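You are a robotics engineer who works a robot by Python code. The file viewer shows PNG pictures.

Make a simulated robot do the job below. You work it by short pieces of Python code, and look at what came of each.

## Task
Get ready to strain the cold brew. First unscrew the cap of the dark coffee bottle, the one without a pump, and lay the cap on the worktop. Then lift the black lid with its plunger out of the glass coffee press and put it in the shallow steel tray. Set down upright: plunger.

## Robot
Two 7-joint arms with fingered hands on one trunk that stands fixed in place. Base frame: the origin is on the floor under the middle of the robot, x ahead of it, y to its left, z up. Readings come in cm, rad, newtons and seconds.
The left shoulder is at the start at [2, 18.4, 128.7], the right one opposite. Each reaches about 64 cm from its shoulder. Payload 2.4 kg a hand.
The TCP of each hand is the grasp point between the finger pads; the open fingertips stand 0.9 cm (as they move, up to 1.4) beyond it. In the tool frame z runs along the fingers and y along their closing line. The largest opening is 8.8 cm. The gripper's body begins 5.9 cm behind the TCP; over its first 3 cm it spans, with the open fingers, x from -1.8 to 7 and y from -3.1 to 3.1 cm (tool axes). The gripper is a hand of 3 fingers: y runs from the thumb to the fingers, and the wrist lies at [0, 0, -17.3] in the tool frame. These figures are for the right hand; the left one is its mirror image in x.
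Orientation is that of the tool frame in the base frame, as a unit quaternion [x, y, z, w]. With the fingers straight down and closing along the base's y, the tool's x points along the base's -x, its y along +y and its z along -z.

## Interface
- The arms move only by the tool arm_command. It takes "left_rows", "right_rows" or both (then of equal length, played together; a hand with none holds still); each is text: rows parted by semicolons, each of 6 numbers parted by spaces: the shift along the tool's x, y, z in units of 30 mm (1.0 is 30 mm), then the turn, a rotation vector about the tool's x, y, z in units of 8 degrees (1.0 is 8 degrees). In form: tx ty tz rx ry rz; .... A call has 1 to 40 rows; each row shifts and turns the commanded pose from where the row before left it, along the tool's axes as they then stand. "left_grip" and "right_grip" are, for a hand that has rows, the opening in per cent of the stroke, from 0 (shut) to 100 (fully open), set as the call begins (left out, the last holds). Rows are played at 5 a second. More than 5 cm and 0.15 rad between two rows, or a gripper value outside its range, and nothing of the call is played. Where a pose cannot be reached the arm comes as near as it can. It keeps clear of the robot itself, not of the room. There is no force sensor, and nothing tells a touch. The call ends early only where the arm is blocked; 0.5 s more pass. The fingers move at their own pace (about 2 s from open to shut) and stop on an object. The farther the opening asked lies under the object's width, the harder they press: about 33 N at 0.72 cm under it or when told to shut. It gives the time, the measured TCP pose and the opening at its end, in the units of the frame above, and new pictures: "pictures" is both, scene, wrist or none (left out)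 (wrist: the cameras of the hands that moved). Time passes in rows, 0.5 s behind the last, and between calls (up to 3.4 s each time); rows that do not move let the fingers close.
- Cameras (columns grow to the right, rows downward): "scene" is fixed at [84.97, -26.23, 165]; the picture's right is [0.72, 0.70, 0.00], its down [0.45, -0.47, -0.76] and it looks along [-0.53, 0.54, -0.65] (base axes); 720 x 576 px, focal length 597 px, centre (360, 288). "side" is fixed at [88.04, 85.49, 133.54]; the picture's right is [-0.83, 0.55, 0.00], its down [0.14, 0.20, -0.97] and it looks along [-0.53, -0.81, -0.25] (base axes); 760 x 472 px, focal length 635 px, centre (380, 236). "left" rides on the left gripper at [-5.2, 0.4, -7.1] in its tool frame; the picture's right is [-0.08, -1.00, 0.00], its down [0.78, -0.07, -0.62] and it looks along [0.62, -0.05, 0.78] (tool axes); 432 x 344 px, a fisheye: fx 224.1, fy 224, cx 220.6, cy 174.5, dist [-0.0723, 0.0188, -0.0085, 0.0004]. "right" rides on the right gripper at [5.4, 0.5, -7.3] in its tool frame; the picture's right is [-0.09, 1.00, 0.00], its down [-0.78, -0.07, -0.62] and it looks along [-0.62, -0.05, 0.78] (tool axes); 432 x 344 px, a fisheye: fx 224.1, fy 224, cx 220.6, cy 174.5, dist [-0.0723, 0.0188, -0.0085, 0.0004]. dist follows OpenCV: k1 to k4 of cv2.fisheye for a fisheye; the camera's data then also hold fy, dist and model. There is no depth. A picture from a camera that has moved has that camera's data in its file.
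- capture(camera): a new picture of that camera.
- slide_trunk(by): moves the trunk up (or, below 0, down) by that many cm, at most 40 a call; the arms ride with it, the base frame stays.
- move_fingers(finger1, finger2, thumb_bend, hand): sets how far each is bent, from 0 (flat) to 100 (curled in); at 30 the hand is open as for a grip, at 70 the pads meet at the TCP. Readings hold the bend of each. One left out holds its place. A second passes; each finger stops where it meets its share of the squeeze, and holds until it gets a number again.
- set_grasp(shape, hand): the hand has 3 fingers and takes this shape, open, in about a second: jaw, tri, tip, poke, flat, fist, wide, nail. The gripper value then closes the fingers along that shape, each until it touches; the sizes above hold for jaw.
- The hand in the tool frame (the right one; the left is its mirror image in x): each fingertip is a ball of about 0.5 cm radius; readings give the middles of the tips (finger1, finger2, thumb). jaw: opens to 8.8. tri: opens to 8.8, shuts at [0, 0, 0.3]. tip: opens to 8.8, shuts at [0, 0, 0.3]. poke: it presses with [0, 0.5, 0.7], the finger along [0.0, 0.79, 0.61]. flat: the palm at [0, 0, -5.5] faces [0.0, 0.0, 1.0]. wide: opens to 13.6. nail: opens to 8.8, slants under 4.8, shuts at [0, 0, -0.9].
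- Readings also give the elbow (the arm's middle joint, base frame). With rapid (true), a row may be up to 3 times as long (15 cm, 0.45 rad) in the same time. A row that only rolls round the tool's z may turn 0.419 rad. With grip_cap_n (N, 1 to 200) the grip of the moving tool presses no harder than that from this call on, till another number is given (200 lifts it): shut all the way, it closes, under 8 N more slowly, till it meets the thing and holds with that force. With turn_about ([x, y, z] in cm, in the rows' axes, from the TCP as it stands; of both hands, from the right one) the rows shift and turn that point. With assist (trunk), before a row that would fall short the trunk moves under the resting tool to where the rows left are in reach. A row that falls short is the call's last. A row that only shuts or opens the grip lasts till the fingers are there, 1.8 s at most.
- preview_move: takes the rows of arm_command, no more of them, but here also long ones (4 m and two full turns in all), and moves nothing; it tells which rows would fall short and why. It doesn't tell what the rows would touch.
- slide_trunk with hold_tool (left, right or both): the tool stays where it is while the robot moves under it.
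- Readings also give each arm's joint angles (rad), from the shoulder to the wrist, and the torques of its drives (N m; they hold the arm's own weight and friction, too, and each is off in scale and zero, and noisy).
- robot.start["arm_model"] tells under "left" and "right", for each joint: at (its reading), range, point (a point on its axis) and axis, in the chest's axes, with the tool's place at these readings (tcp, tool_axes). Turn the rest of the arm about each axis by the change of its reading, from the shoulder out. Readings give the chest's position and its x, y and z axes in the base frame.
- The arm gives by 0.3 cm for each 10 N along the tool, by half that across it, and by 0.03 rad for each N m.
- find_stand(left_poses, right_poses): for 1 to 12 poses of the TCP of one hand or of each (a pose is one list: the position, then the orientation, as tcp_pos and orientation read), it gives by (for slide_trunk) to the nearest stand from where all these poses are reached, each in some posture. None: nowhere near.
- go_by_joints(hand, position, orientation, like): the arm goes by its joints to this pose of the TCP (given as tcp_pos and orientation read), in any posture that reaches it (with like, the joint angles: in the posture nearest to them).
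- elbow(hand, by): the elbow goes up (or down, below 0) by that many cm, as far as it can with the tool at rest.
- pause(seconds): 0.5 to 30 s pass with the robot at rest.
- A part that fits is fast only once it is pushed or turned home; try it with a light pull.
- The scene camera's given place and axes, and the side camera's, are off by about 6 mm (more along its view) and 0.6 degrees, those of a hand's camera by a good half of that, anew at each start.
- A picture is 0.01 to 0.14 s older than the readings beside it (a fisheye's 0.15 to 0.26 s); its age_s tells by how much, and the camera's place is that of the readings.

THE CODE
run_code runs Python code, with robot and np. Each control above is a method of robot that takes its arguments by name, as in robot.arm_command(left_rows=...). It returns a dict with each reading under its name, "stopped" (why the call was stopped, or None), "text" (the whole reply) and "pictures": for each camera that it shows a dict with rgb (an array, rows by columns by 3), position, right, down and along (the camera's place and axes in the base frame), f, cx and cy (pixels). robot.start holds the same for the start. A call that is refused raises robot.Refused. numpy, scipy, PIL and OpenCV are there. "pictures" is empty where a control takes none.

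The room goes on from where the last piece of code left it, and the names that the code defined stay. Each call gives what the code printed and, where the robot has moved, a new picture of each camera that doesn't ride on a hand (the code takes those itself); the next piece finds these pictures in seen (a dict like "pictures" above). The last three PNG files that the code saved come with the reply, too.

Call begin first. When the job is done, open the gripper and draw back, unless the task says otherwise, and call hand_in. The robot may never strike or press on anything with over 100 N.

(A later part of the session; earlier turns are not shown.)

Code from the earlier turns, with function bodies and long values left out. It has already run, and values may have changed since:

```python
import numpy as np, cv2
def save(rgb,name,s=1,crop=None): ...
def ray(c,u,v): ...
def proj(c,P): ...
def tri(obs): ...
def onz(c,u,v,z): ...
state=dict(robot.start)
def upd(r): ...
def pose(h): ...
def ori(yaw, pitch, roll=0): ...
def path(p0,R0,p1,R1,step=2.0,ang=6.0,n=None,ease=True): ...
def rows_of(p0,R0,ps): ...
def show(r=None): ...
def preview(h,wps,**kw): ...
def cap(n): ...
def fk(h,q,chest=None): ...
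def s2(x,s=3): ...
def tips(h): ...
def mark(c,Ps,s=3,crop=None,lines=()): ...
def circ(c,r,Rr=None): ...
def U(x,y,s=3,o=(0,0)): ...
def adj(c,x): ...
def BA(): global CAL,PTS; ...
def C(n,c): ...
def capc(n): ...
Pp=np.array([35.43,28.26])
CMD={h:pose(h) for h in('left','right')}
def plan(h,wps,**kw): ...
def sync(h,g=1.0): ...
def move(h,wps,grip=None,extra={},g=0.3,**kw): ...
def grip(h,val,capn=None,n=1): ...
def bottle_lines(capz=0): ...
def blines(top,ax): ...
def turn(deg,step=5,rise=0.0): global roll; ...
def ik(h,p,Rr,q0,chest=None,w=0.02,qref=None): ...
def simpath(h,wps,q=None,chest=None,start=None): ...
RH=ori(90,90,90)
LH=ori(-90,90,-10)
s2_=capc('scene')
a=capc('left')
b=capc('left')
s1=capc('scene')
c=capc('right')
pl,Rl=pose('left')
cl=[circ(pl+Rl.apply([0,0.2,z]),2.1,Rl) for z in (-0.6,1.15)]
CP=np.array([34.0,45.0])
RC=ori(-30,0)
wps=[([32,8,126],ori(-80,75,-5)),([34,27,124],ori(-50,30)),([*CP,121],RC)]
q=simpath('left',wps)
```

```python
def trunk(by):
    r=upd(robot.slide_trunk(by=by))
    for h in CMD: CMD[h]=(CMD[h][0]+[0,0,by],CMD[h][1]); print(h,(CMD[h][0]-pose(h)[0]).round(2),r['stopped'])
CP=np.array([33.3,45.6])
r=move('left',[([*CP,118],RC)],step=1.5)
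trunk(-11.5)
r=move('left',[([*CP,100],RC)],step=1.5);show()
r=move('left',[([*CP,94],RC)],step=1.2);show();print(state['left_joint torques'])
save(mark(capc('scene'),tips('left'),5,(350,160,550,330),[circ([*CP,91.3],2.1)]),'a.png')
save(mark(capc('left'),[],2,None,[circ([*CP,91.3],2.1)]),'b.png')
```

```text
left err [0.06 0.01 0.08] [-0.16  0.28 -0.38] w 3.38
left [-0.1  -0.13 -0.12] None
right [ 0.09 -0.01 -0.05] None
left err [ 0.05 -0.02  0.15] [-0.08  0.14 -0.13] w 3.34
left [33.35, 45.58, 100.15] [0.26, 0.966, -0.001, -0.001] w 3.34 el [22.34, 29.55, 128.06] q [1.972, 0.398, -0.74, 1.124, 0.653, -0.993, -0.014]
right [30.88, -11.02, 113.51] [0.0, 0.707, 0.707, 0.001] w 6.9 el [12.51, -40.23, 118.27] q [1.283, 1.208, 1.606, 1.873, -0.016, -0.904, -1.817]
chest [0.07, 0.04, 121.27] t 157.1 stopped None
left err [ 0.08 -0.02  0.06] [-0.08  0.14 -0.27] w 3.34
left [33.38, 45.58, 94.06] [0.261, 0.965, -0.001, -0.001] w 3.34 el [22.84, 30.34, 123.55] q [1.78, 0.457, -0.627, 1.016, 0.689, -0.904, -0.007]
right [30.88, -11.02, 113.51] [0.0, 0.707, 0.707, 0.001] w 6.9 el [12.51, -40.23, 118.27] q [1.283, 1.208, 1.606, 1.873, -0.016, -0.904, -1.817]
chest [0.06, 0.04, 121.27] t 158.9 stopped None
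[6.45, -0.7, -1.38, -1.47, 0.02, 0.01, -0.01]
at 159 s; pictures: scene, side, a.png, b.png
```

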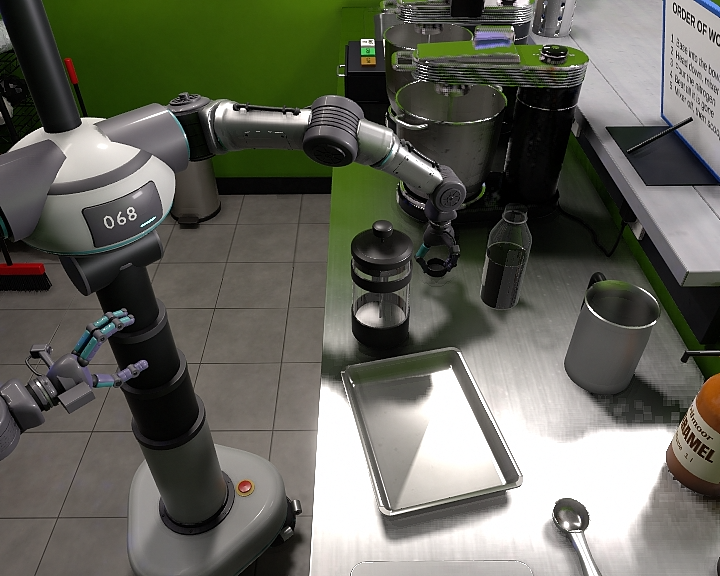

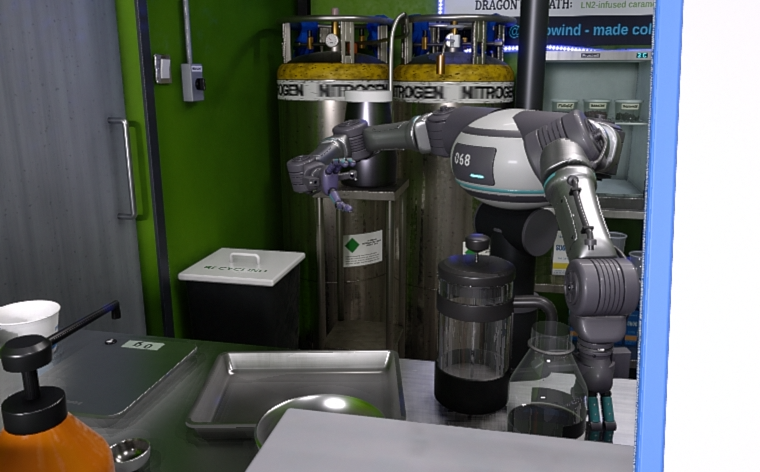

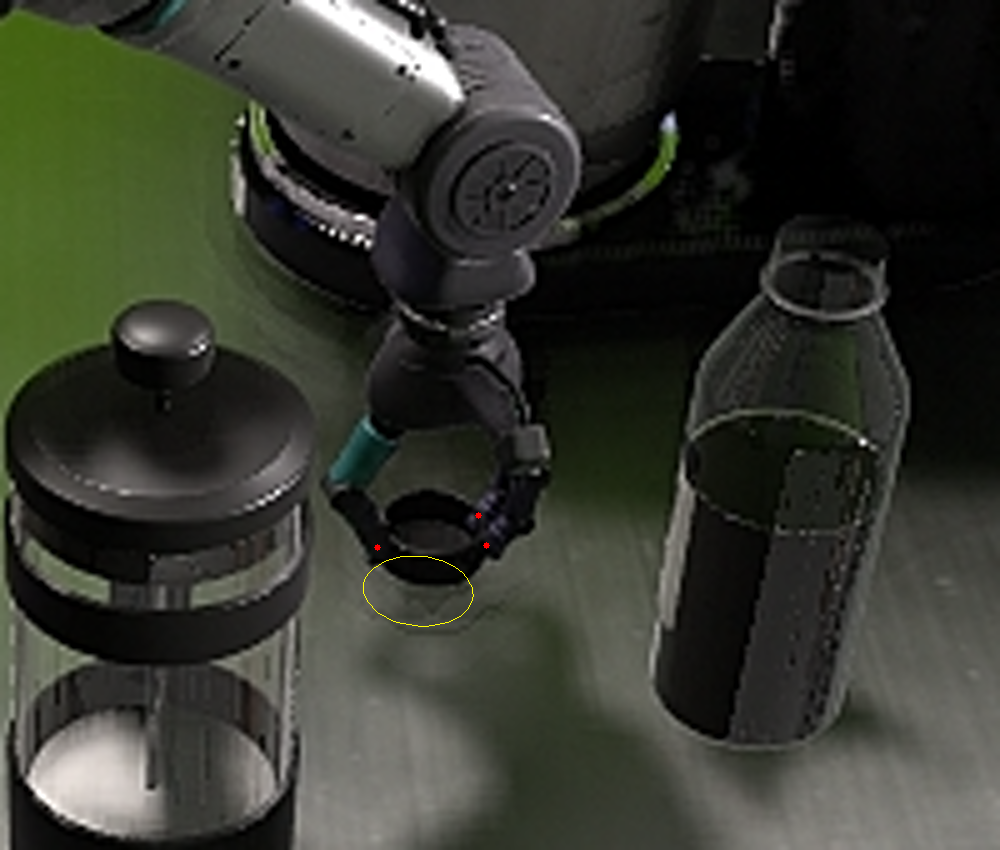

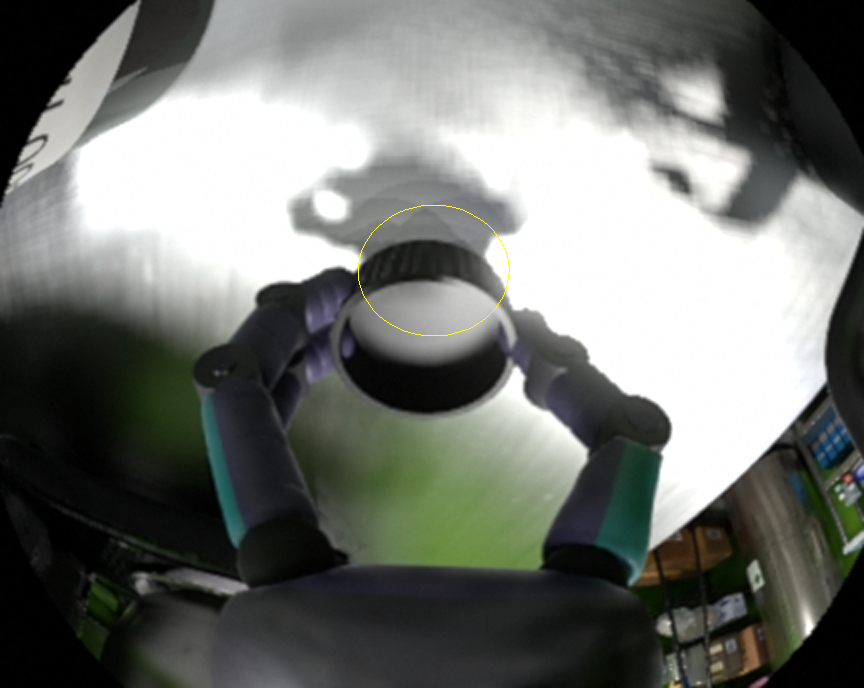

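```python
base=None
for z in (93.0,92.8,92.65,92.5,92.35,92.2,92.05,91.9):
    r=move('left',[([*CP,z],RC)],step=0.5,g=0);t=np.array(state['left_joint torques']);print(z,state['left_tcp_pos'],t)
    if base is None: base=t
    elif t[0]<base[0]-0.9 and t[3]>base[3]+0.3: break
save(mark(capc('left'),[],2,None,[circ([*CP,91.3],2.1)]),'b.png')
```

```text
left err [ 0.   -0.04 -0.07] [-0.19  0.17 -0.27] w 3.34
93.0 [33.3, 45.56, 92.93] [ 6.24 -0.63 -1.4  -1.59  0.04  0.05  0.  ]
left err [ 0.25  0.08 -0.07] [-0.19  0.17 -0.38] w 3.34
92.8 [33.55, 45.68, 92.73] [ 6.15 -0.47 -1.43 -1.7   0.   -0.02  0.01]
left err [ 0.04  0.08 -0.08] [-0.08  0.14 -0.13] w 3.34
92.65 [33.34, 45.68, 92.57] [ 6.8  -1.32 -1.42 -1.38  0.03  0.04 -0.03]
left err [ 0.14 -0.02 -0.1 ] [-0.08  0.14 -0.13] w 3.34
92.5 [33.44, 45.58, 92.4] [ 6.17 -0.38 -1.33 -1.67  0.03  0.03  0.  ]
left err [0.14 0.04 0.02] [-0.08  0.14 -0.13] w 3.34
92.35 [33.44, 45.64, 92.37] [ 6.12 -0.38 -1.33 -1.65  0.03  0.04 -0.01]
left err [0.04 0.06 0.08] [-0.08  0.14 -0.38] w 3.34
92.2 [33.34, 45.66, 92.28] [ 6.15 -0.88 -1.44 -1.25 -0.02  0.03 -0.02]
left err [0.04 0.01 0.18] [0.03 0.11 0.34] w 3.34
92.05 [33.34, 45.61, 92.23] [ 5.01 -1.17 -0.91 -1.43  0.08  0.09  0.03]
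left err [0.01 0.07 0.19] [0.03 0.11 0.34] w 3.34
91.9 [33.31, 45.67, 92.09] [ 4.96 -0.46 -0.65 -1.09  0.11 -0.05  0.01]
at 164 s; pictures: scene, side, b.png
```

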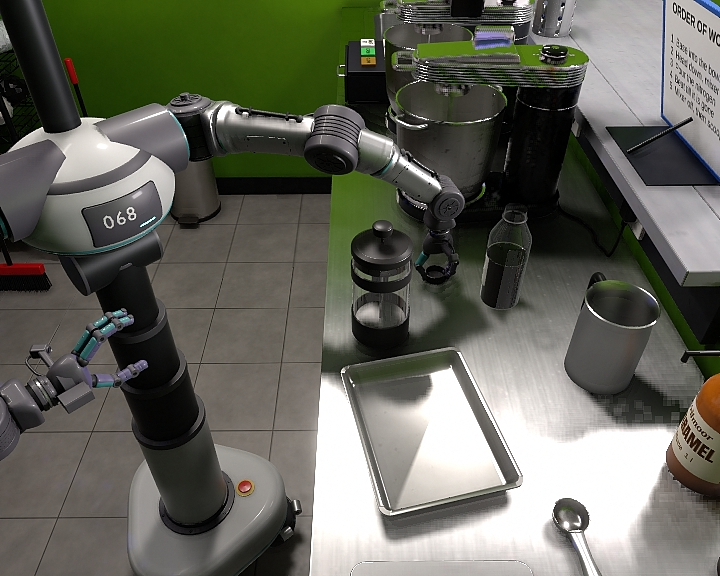

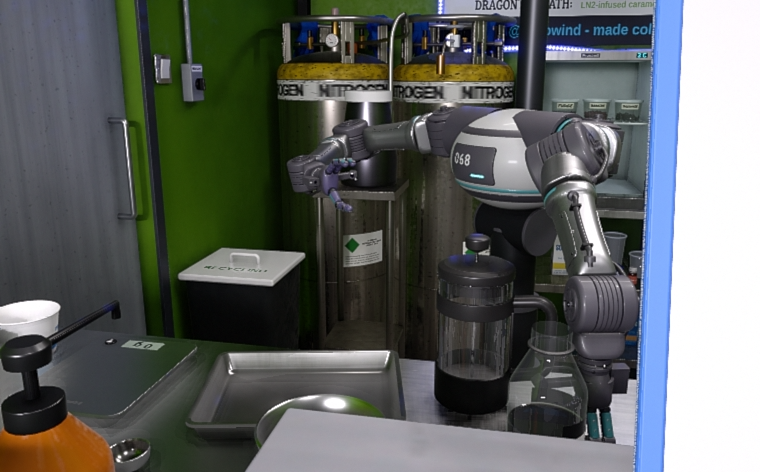

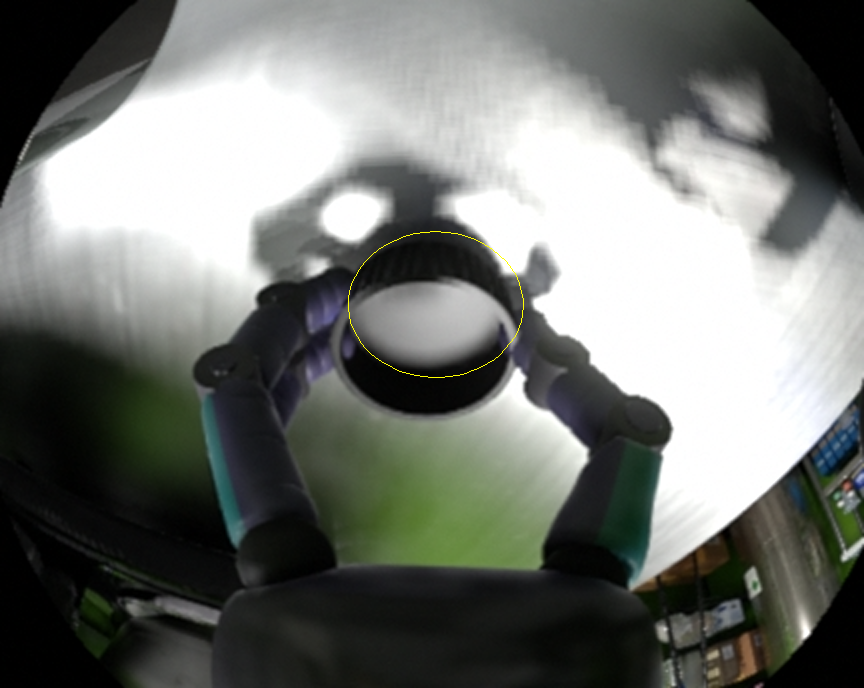

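```python
r=move('left',[([*CP,92.1],RC)],step=0.5,g=0)
grip('left',48,n=2)
r=move('left',[([*CP,92.5],RC)],grip=65,step=0.2,g=0)
r=move('left',[([*CP,99],RC)],step=1.0,g=0.3)
a=capc('left')
r=move('left',[([*CP,108],RC)],step=1.8,g=0.3)
trunk(12)
save(mark(a,[],2,None,[circ([*CP,91.2],2.1)]),'b.png')
save(mark(capc('scene'),[],5,(340,160,550,360)),'a.png');show()
```

```text
left err [0.02 0.07 0.01] [0.03 0.11 0.34] w 3.34
left w 4.2 [51.0, 50.0, 50.0] [[-0.82, 2.59, 0.25], [0.8, 2.81, 0.25], [-0.02, -2.72, 0.2]] [33.49, 45.65, 91.96] None
left err [ 0.08 -0.04 -0.13] [-0.11  0.03  0.2 ] w 5.46
left err [-0.04  0.    0.02] [-0.11  0.03  0.2 ] w 5.46
left err [ 0.14  0.11 -0.16] [-0.11  0.03  0.2 ] w 5.46
left [-0.12  0.08  0.15] None
right [-0.04 -0.08  0.01] None
left [33.46, 45.55, 119.8] [0.257, 0.966, -0.001, 0.0] w 5.46 el [21.32, 28.34, 143.43] q [2.143, 0.339, -0.866, 1.114, 0.604, -1.176, 0.019]
right [31.0, -10.95, 125.5] [0.0, 0.707, 0.707, 0.001] w 6.9 el [12.72, -39.46, 130.1] q [1.269, 1.204, 1.618, 1.873, -0.023, -0.902, -1.815]
chest [-0.03, -0.03, 133.21] t 173.5 stopped None
at 173 s; pictures: scene, side, b.png, a.png
```

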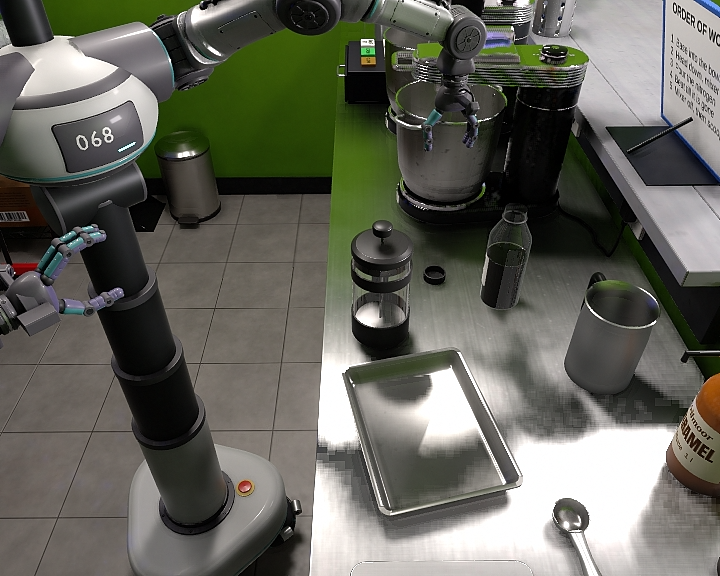

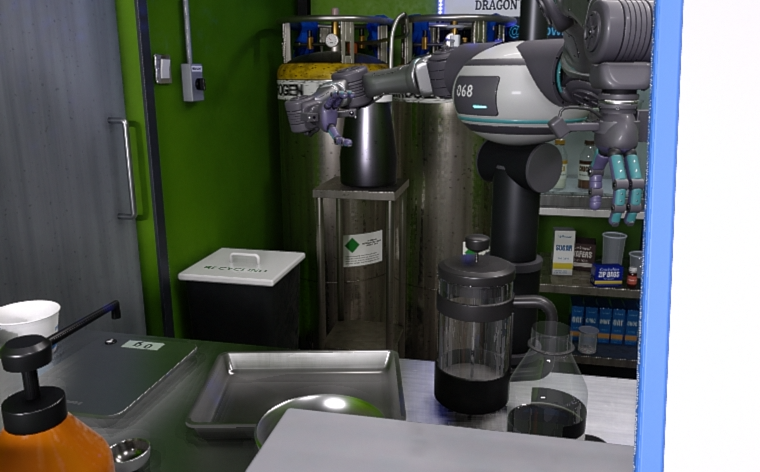

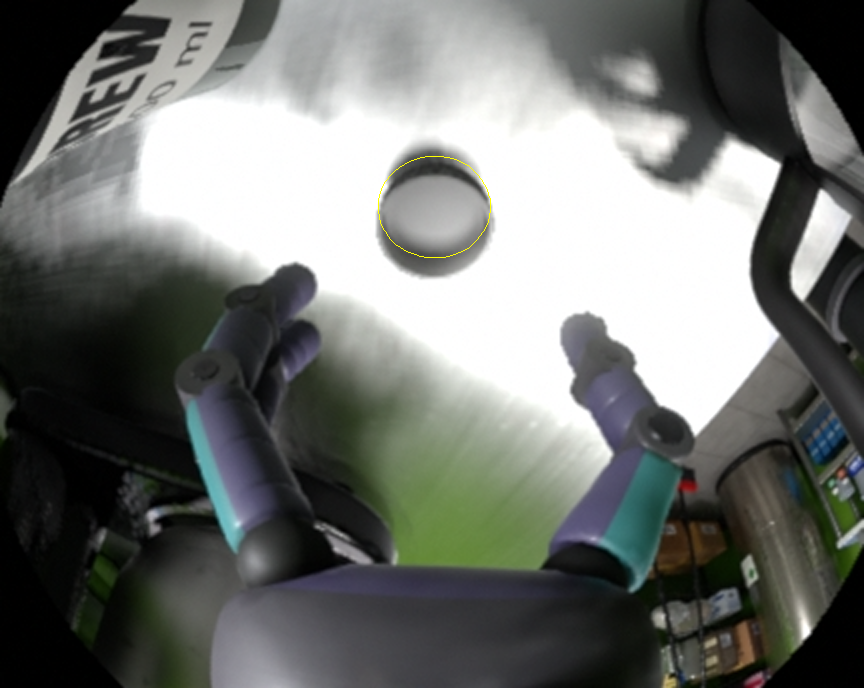

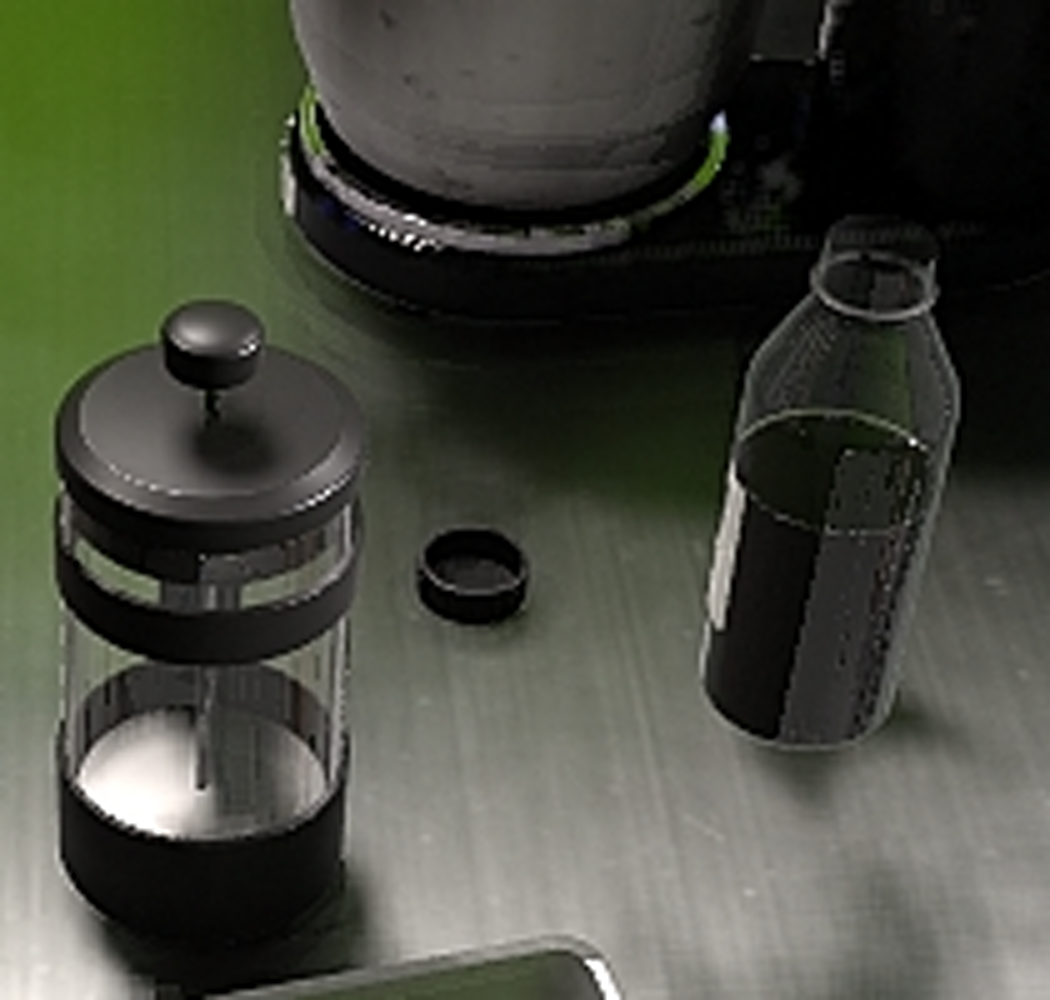

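```python
RK=ori(3,20)
TP=np.array([51.6,19.1])
simpath('left',[([*Pp,118],RK),([*Pp,112.9],RK),([*Pp,131.5],RK),([46.5,20.5,131.5],RK),([48.5,20,120],RK),([*TP,115],RK),([*TP,110.5],RK)],chest=np.array([0,0,131]))
trunk(-2)
r=move('left',[([*CP,120],RC),([*Pp,119.5],RK)],step=1.8,grip=70);show()
v1=capc('left')
r=move('left',[([*Pp,116],RK)],step=1.2)
v2=capc('left')
kl=[circ([*Pp,113.2],1.55),circ([*Pp,112.0],1.55),circ([*Pp,109],5)]
save(np.hstack([mark(v1,[],3,(90,20,350,280),kl),mark(v2,[],3,(90,20,350,280),kl)]),'a.png')
save(np.hstack([mark(capc('side'),tips('left'),7,(425,190,530,320),kl),mark(capc('scene'),tips('left'),7,(335,170,435,300),kl)]),'b.png')
```

```text
left [ 35.4  28.3 118. ] [ 2.49 -0.2  -0.58  2.    1.2  -0.62  0.3 ] err 0.0 elbow [ 18.2  15.2 148.5]
left [ 35.4  28.3 112.9] [ 2.38 -0.07 -0.47  2.01  1.41 -0.44  0.07] err 0.0 elbow [ 20.2  17.9 146.7]
left [ 35.4  28.3 131.5] [ 2.66 -0.35 -0.83  1.75  0.88 -1.11  0.66] err 0.0 elbow [ 14.2  12.1 150.7]
left [ 46.5  20.5 131.5] [ 2.33 -0.35 -0.8   1.08  0.89 -1.26  1.15] err 0.0 elbow [ 20.   12.1 145.7]
left [ 48.5  20.  120. ] [ 2.12 -0.37 -0.72  1.2   1.   -0.95  1.06] err 0.0 elbow [ 22.6  11.5 141.3]
left [ 51.6  19.1 115. ] [ 1.89 -0.3  -0.75  0.9   0.98 -0.92  1.21] err 0.0 elbow [ 24.8  13.2 136.5]
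left [ 51.6  19.1 110.5] [ 1.78 -0.28 -0.73  0.87  1.   -0.83  1.2 ] err 0.0 elbow [ 25.3  13.5 134. ]
left [-0.15 -0.07 -0.05] None
right [-0.02 -0.1  -0.09] None
left err [ 0.14  0.02 -0.15] [ 0.07 -0.28 -0.08] w 6.0
left [35.57, 28.28, 119.35] [-0.025, 0.984, 0.005, 0.176] w 6.0 el [17.49, 15.03, 149.21] q [2.519, -0.208, -0.593, 1.991, 1.143, -0.639, 0.358]
right [30.97, -10.94, 123.59] [0.0, 0.707, 0.707, 0.001] w 6.9 el [12.38, -39.65, 128.12] q [1.276, 1.21, 1.614, 1.874, -0.021, -0.904, -1.813]
chest [0.0, 0.02, 131.17] t 177.5 stopped None
left err [ 0.05 -0.05 -0.09] [-0.04 -0.28 -0.1 ] w 6.0
at 179 s; pictures: scene, side, a.png, b.png
```

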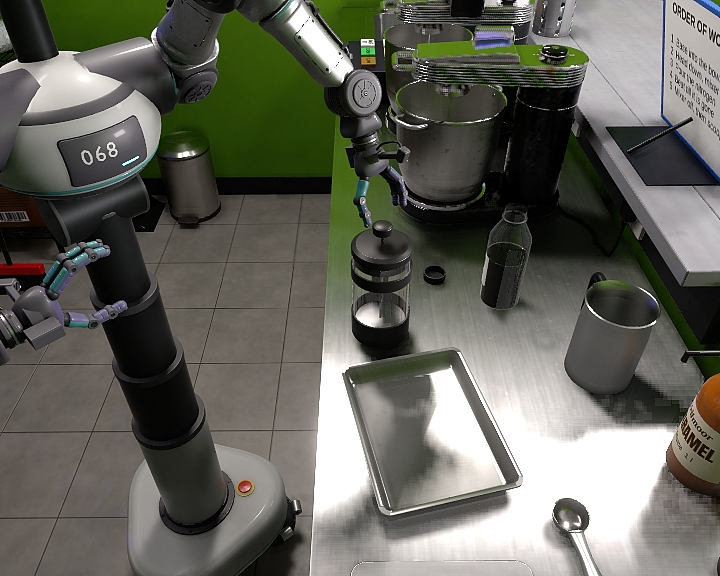

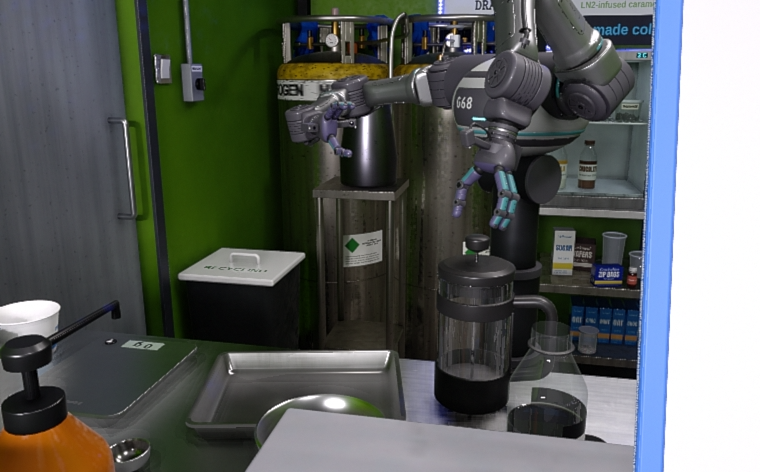

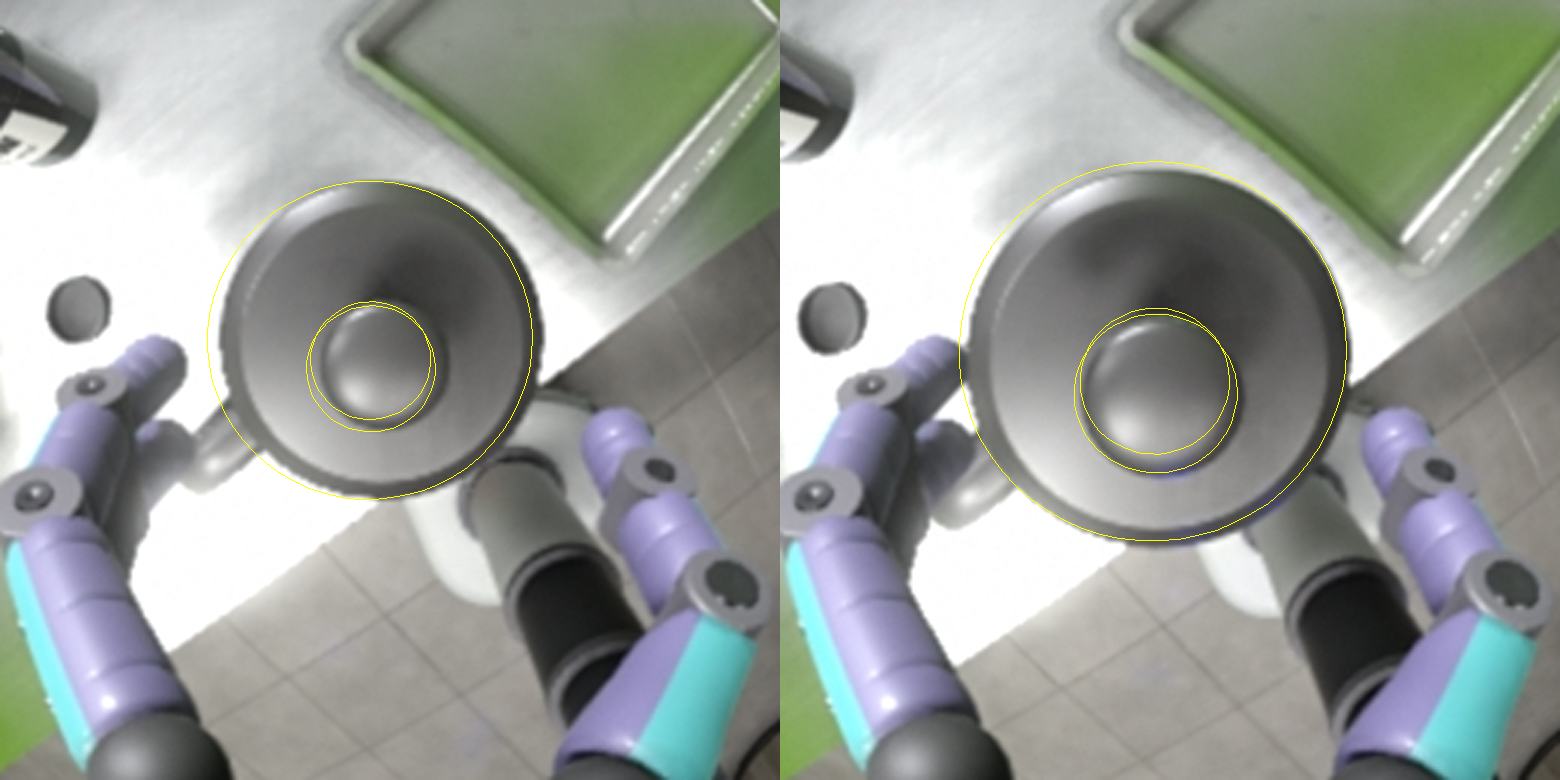

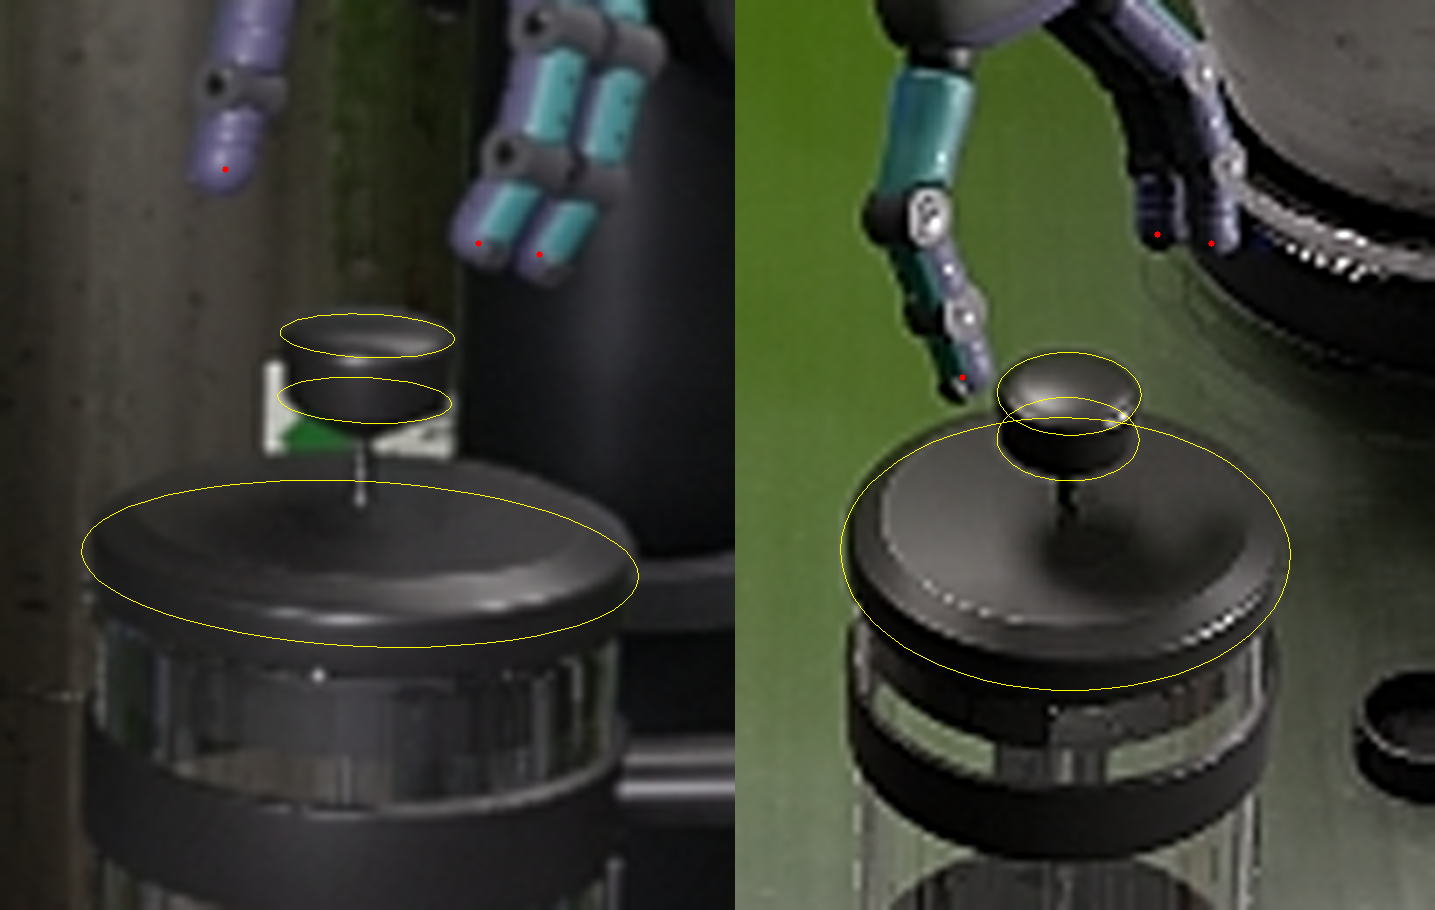

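```python
r=upd(robot.set_grasp(shape='tip',hand='left'));print(state['left_fingertips'])
grip('left',35);a=capc('left')
r=upd(robot.set_grasp(shape='jaw',hand='left'))
grip('left',35);b=capc('left')
grip('left',65)
save(np.hstack([mark(a,[],2),mark(b,[],2)]),'a.png')
```

```text
[[-0.8, 4.93, 0.38], [0.79, 4.98, 0.27], [0.01, -4.97, 0.31]]
left w 2.87 [58.0, 58.0, 57.0] [[-0.84, 1.88, 0.24], [0.86, 1.75, 0.25], [0.03, -2.0, 0.13]] [35.47, 28.22, 115.92] None
left w 2.97 [59.0, 58.0, 55.0] [[-0.82, 1.8, 0.34], [0.78, 1.87, 0.35], [-0.02, -2.15, 0.23]] [35.47, 28.22, 115.92] None
left w 5.49 [45.0, 44.0, 45.0] [[-0.8, 3.36, 0.36], [0.79, 3.31, 0.4], [-0.08, -3.37, 0.3]] [35.47, 28.23, 115.92] None
at 185 s; pictures: scene, side, a.png
```

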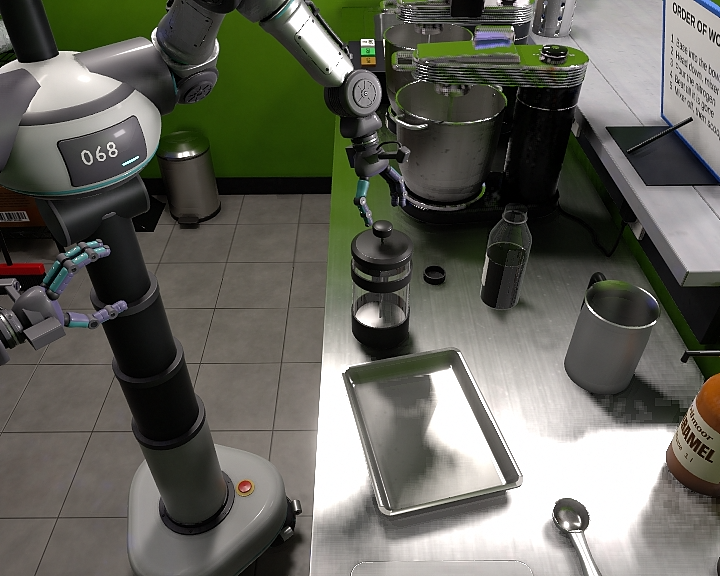

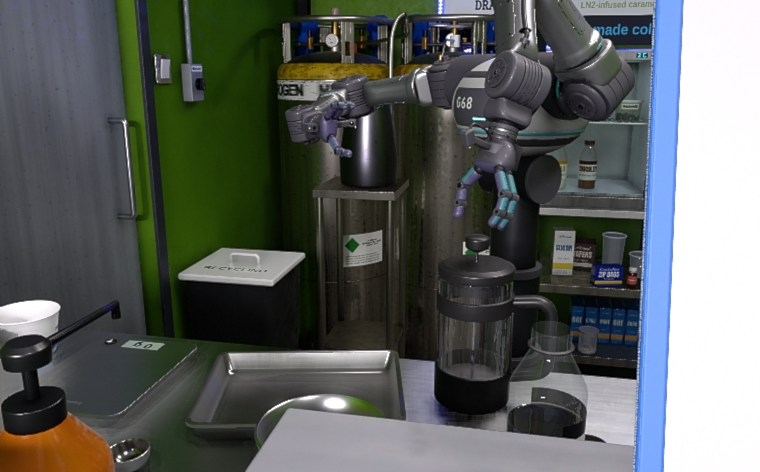

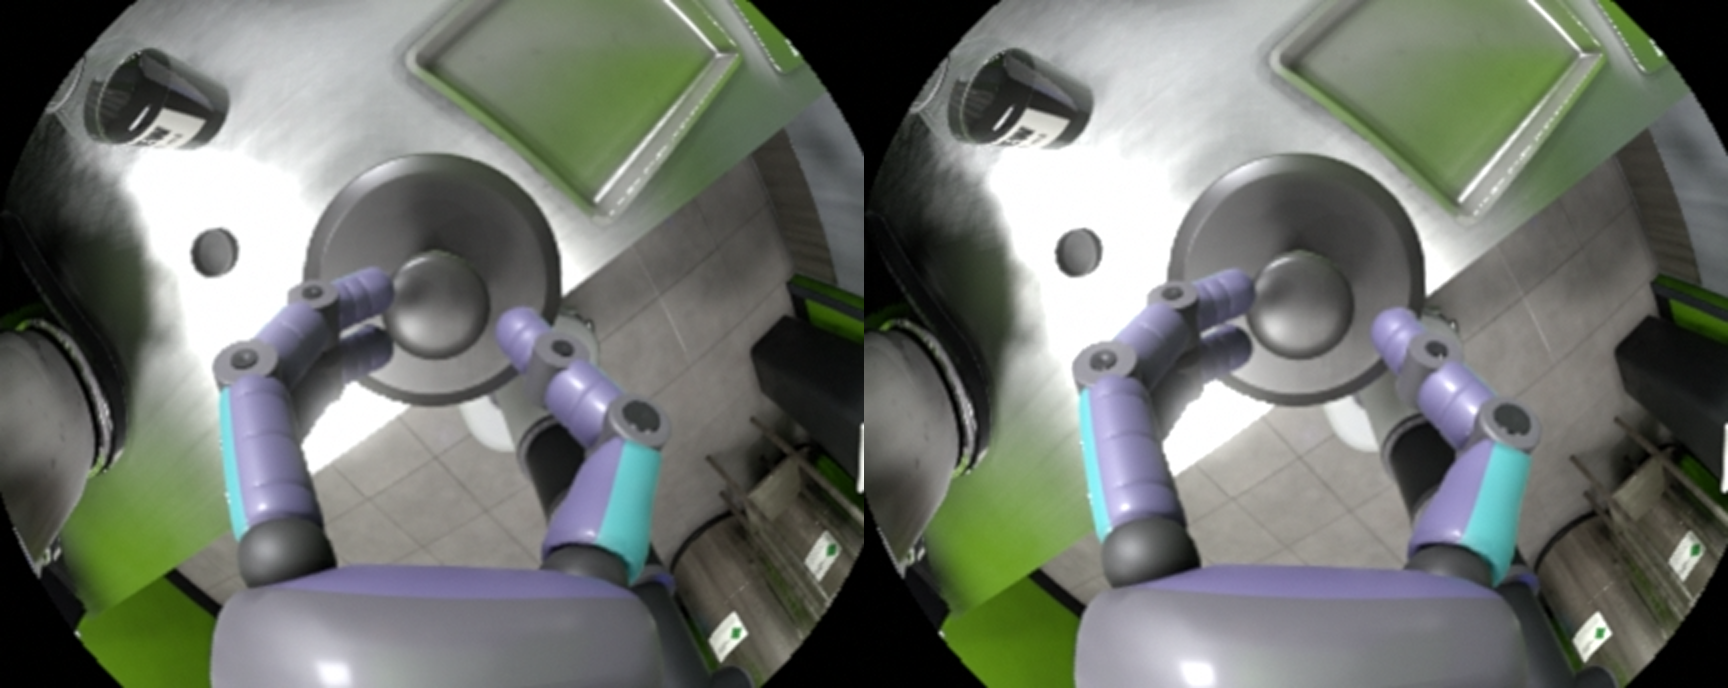

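```python
KP=np.array([35.3,28.17,112.8])
r=move('left',[(KP,RK)],step=0.7)
a=capc('left');im1=np.hstack([mark(capc('side'),tips('left'),5,(425,200,565,430),kl),mark(capc('scene'),tips('left'),6,(335,170,435,361),kl)[:1146]][0:1])
grip('left',0,capn=20,n=4);r=upd(robot.pause(seconds=0.8));print(state['left_gripper_width'],state['left_fingertips'],state['left_joint torques'])
b=capc('left');im2=mark(capc('side'),tips('left'),5,(425,200,565,430),kl)
save(np.hstack([mark(a,[],3,(90,40,350,280),kl),mark(b,[],3,(90,40,350,280),kl)]),'a.png')
save(np.hstack([im1,im2]),'b.png')
```

```text
left err [ 0.   -0.03  0.03] [-0.04 -0.17 -0.1 ] w 5.51
left w 2.43 [60.0, 61.0, 58.0] [[-0.81, 1.56, 0.28], [0.81, 1.64, 0.36], [0.03, -1.83, 0.19]] [35.43, 28.17, 112.75] None
2.42 [[-0.81, 1.56, 0.28], [0.81, 1.64, 0.36], [0.03, -1.83, 0.19]] [5.87, -0.92, -1.17, -1.46, 0.07, 0.0, -0.02]
at 191 s; pictures: scene, side, a.png, b.png
```

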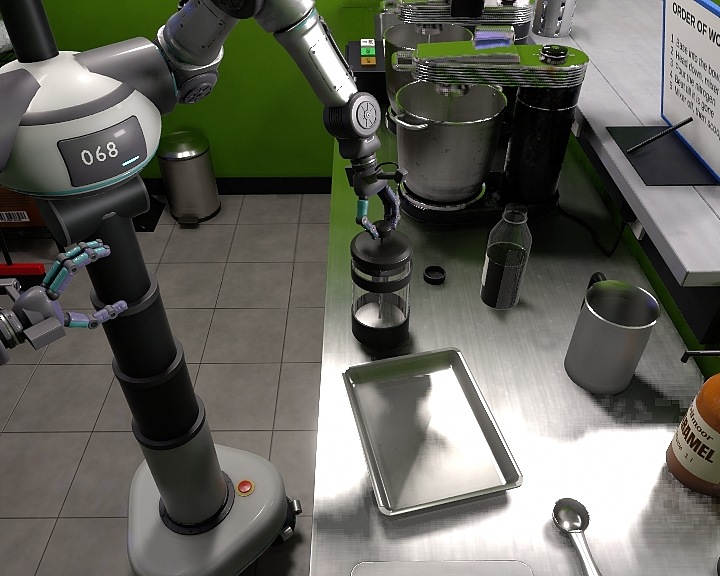

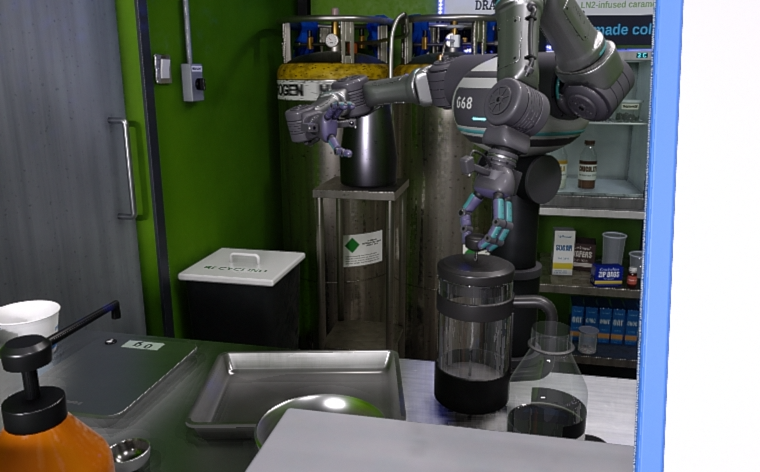

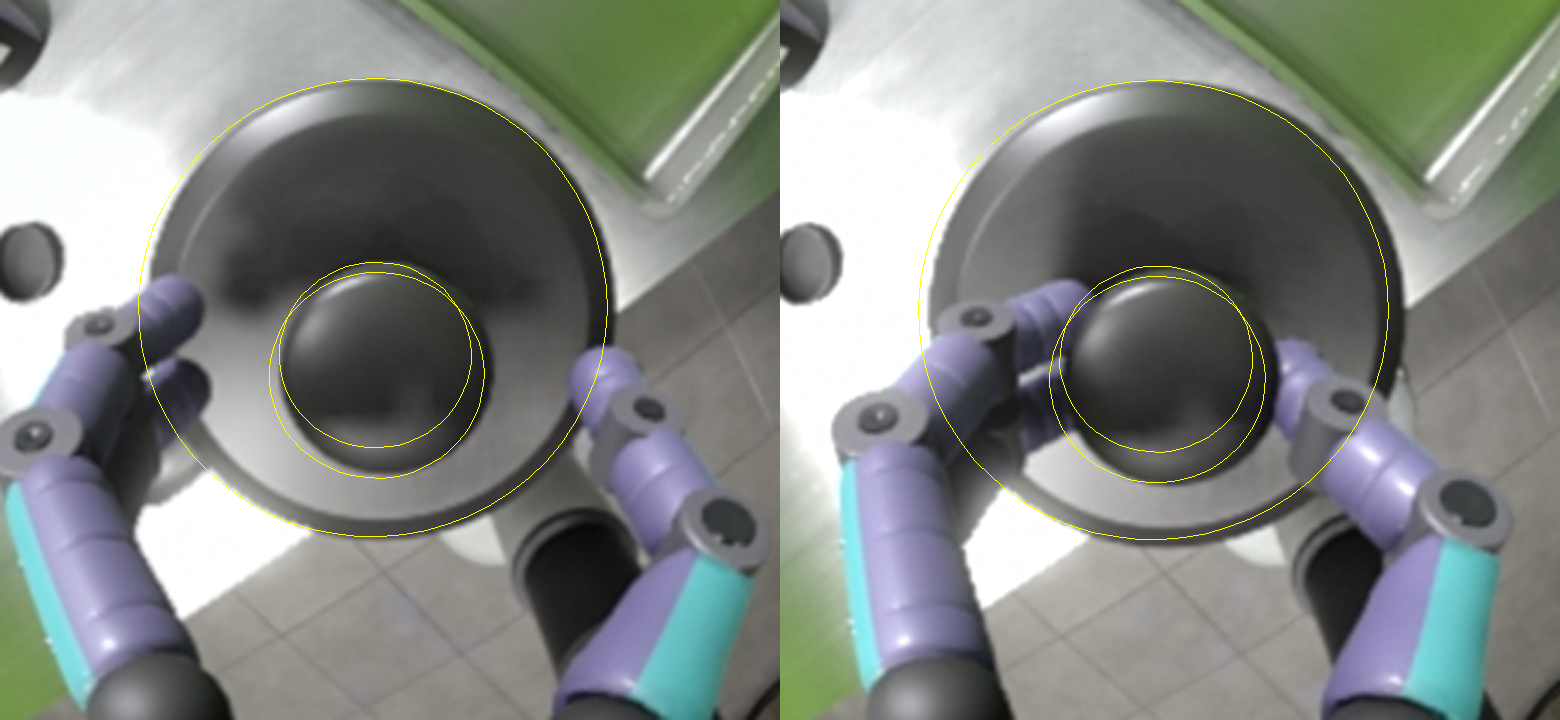

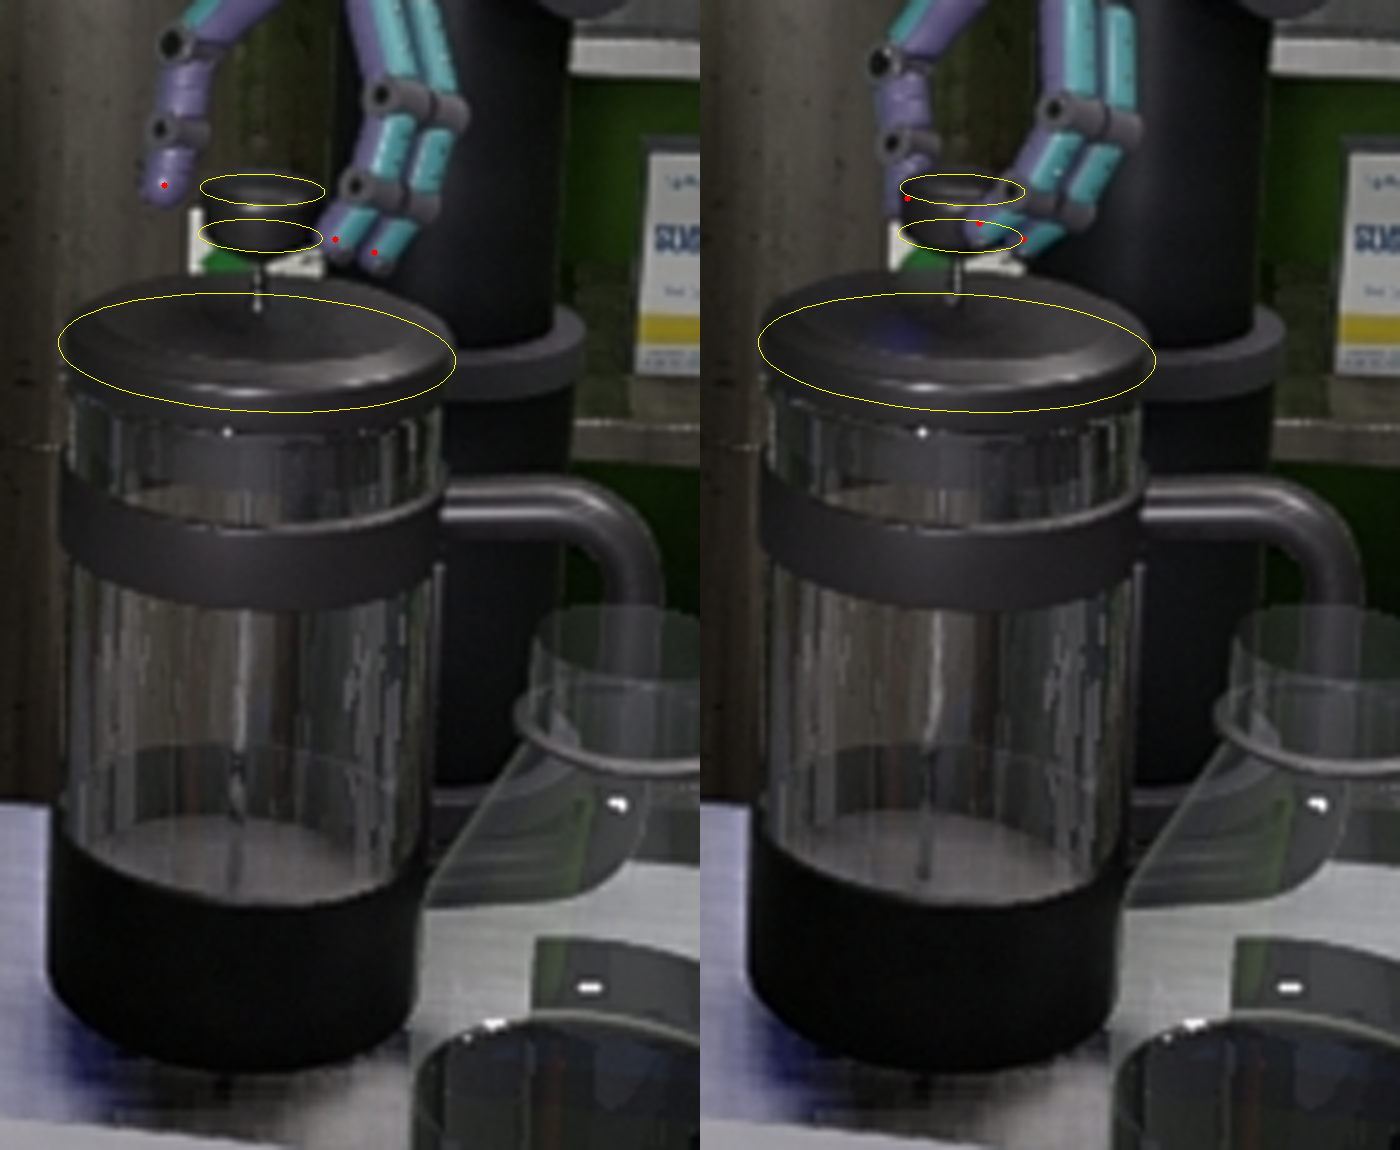

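```python
ims=[];ws=[]
for dz in (1.2,3.2):
    r=move('left',[(KP+[0,0,dz],RK)],step=0.4,g=0);print(state['left_joint torques'],state['left_fingertips'])
    ims.append(mark(capc('side'),[],5,(425,200,565,430),kl+[circ([*Pp,91.2],4.8)]));ws.append(mark(capc('left'),[],3,(90,40,350,280)))
save(np.hstack(ws),'a.png');save(np.hstack(ims),'b.png')
```

```text
left err [-0.01  0.05 -0.13] [ 0.07 -0.17 -0.08] w 2.42
[6.02, -1.34, -1.45, -1.84, 0.0, -0.06, 0.02] [[-0.81, 1.56, 0.28], [0.81, 1.64, 0.36], [0.03, -1.83, 0.19]]
left err [ 0.04  0.15 -0.03] [ 0.07 -0.17 -0.08] w 2.42
[5.98, -0.6, -1.53, -1.71, 0.06, 0.0, -0.02] [[-0.81, 1.56, 0.28], [0.81, 1.64, 0.36], [0.03, -1.83, 0.19]]
at 194 s; pictures: scene, side, a.png, b.png
```

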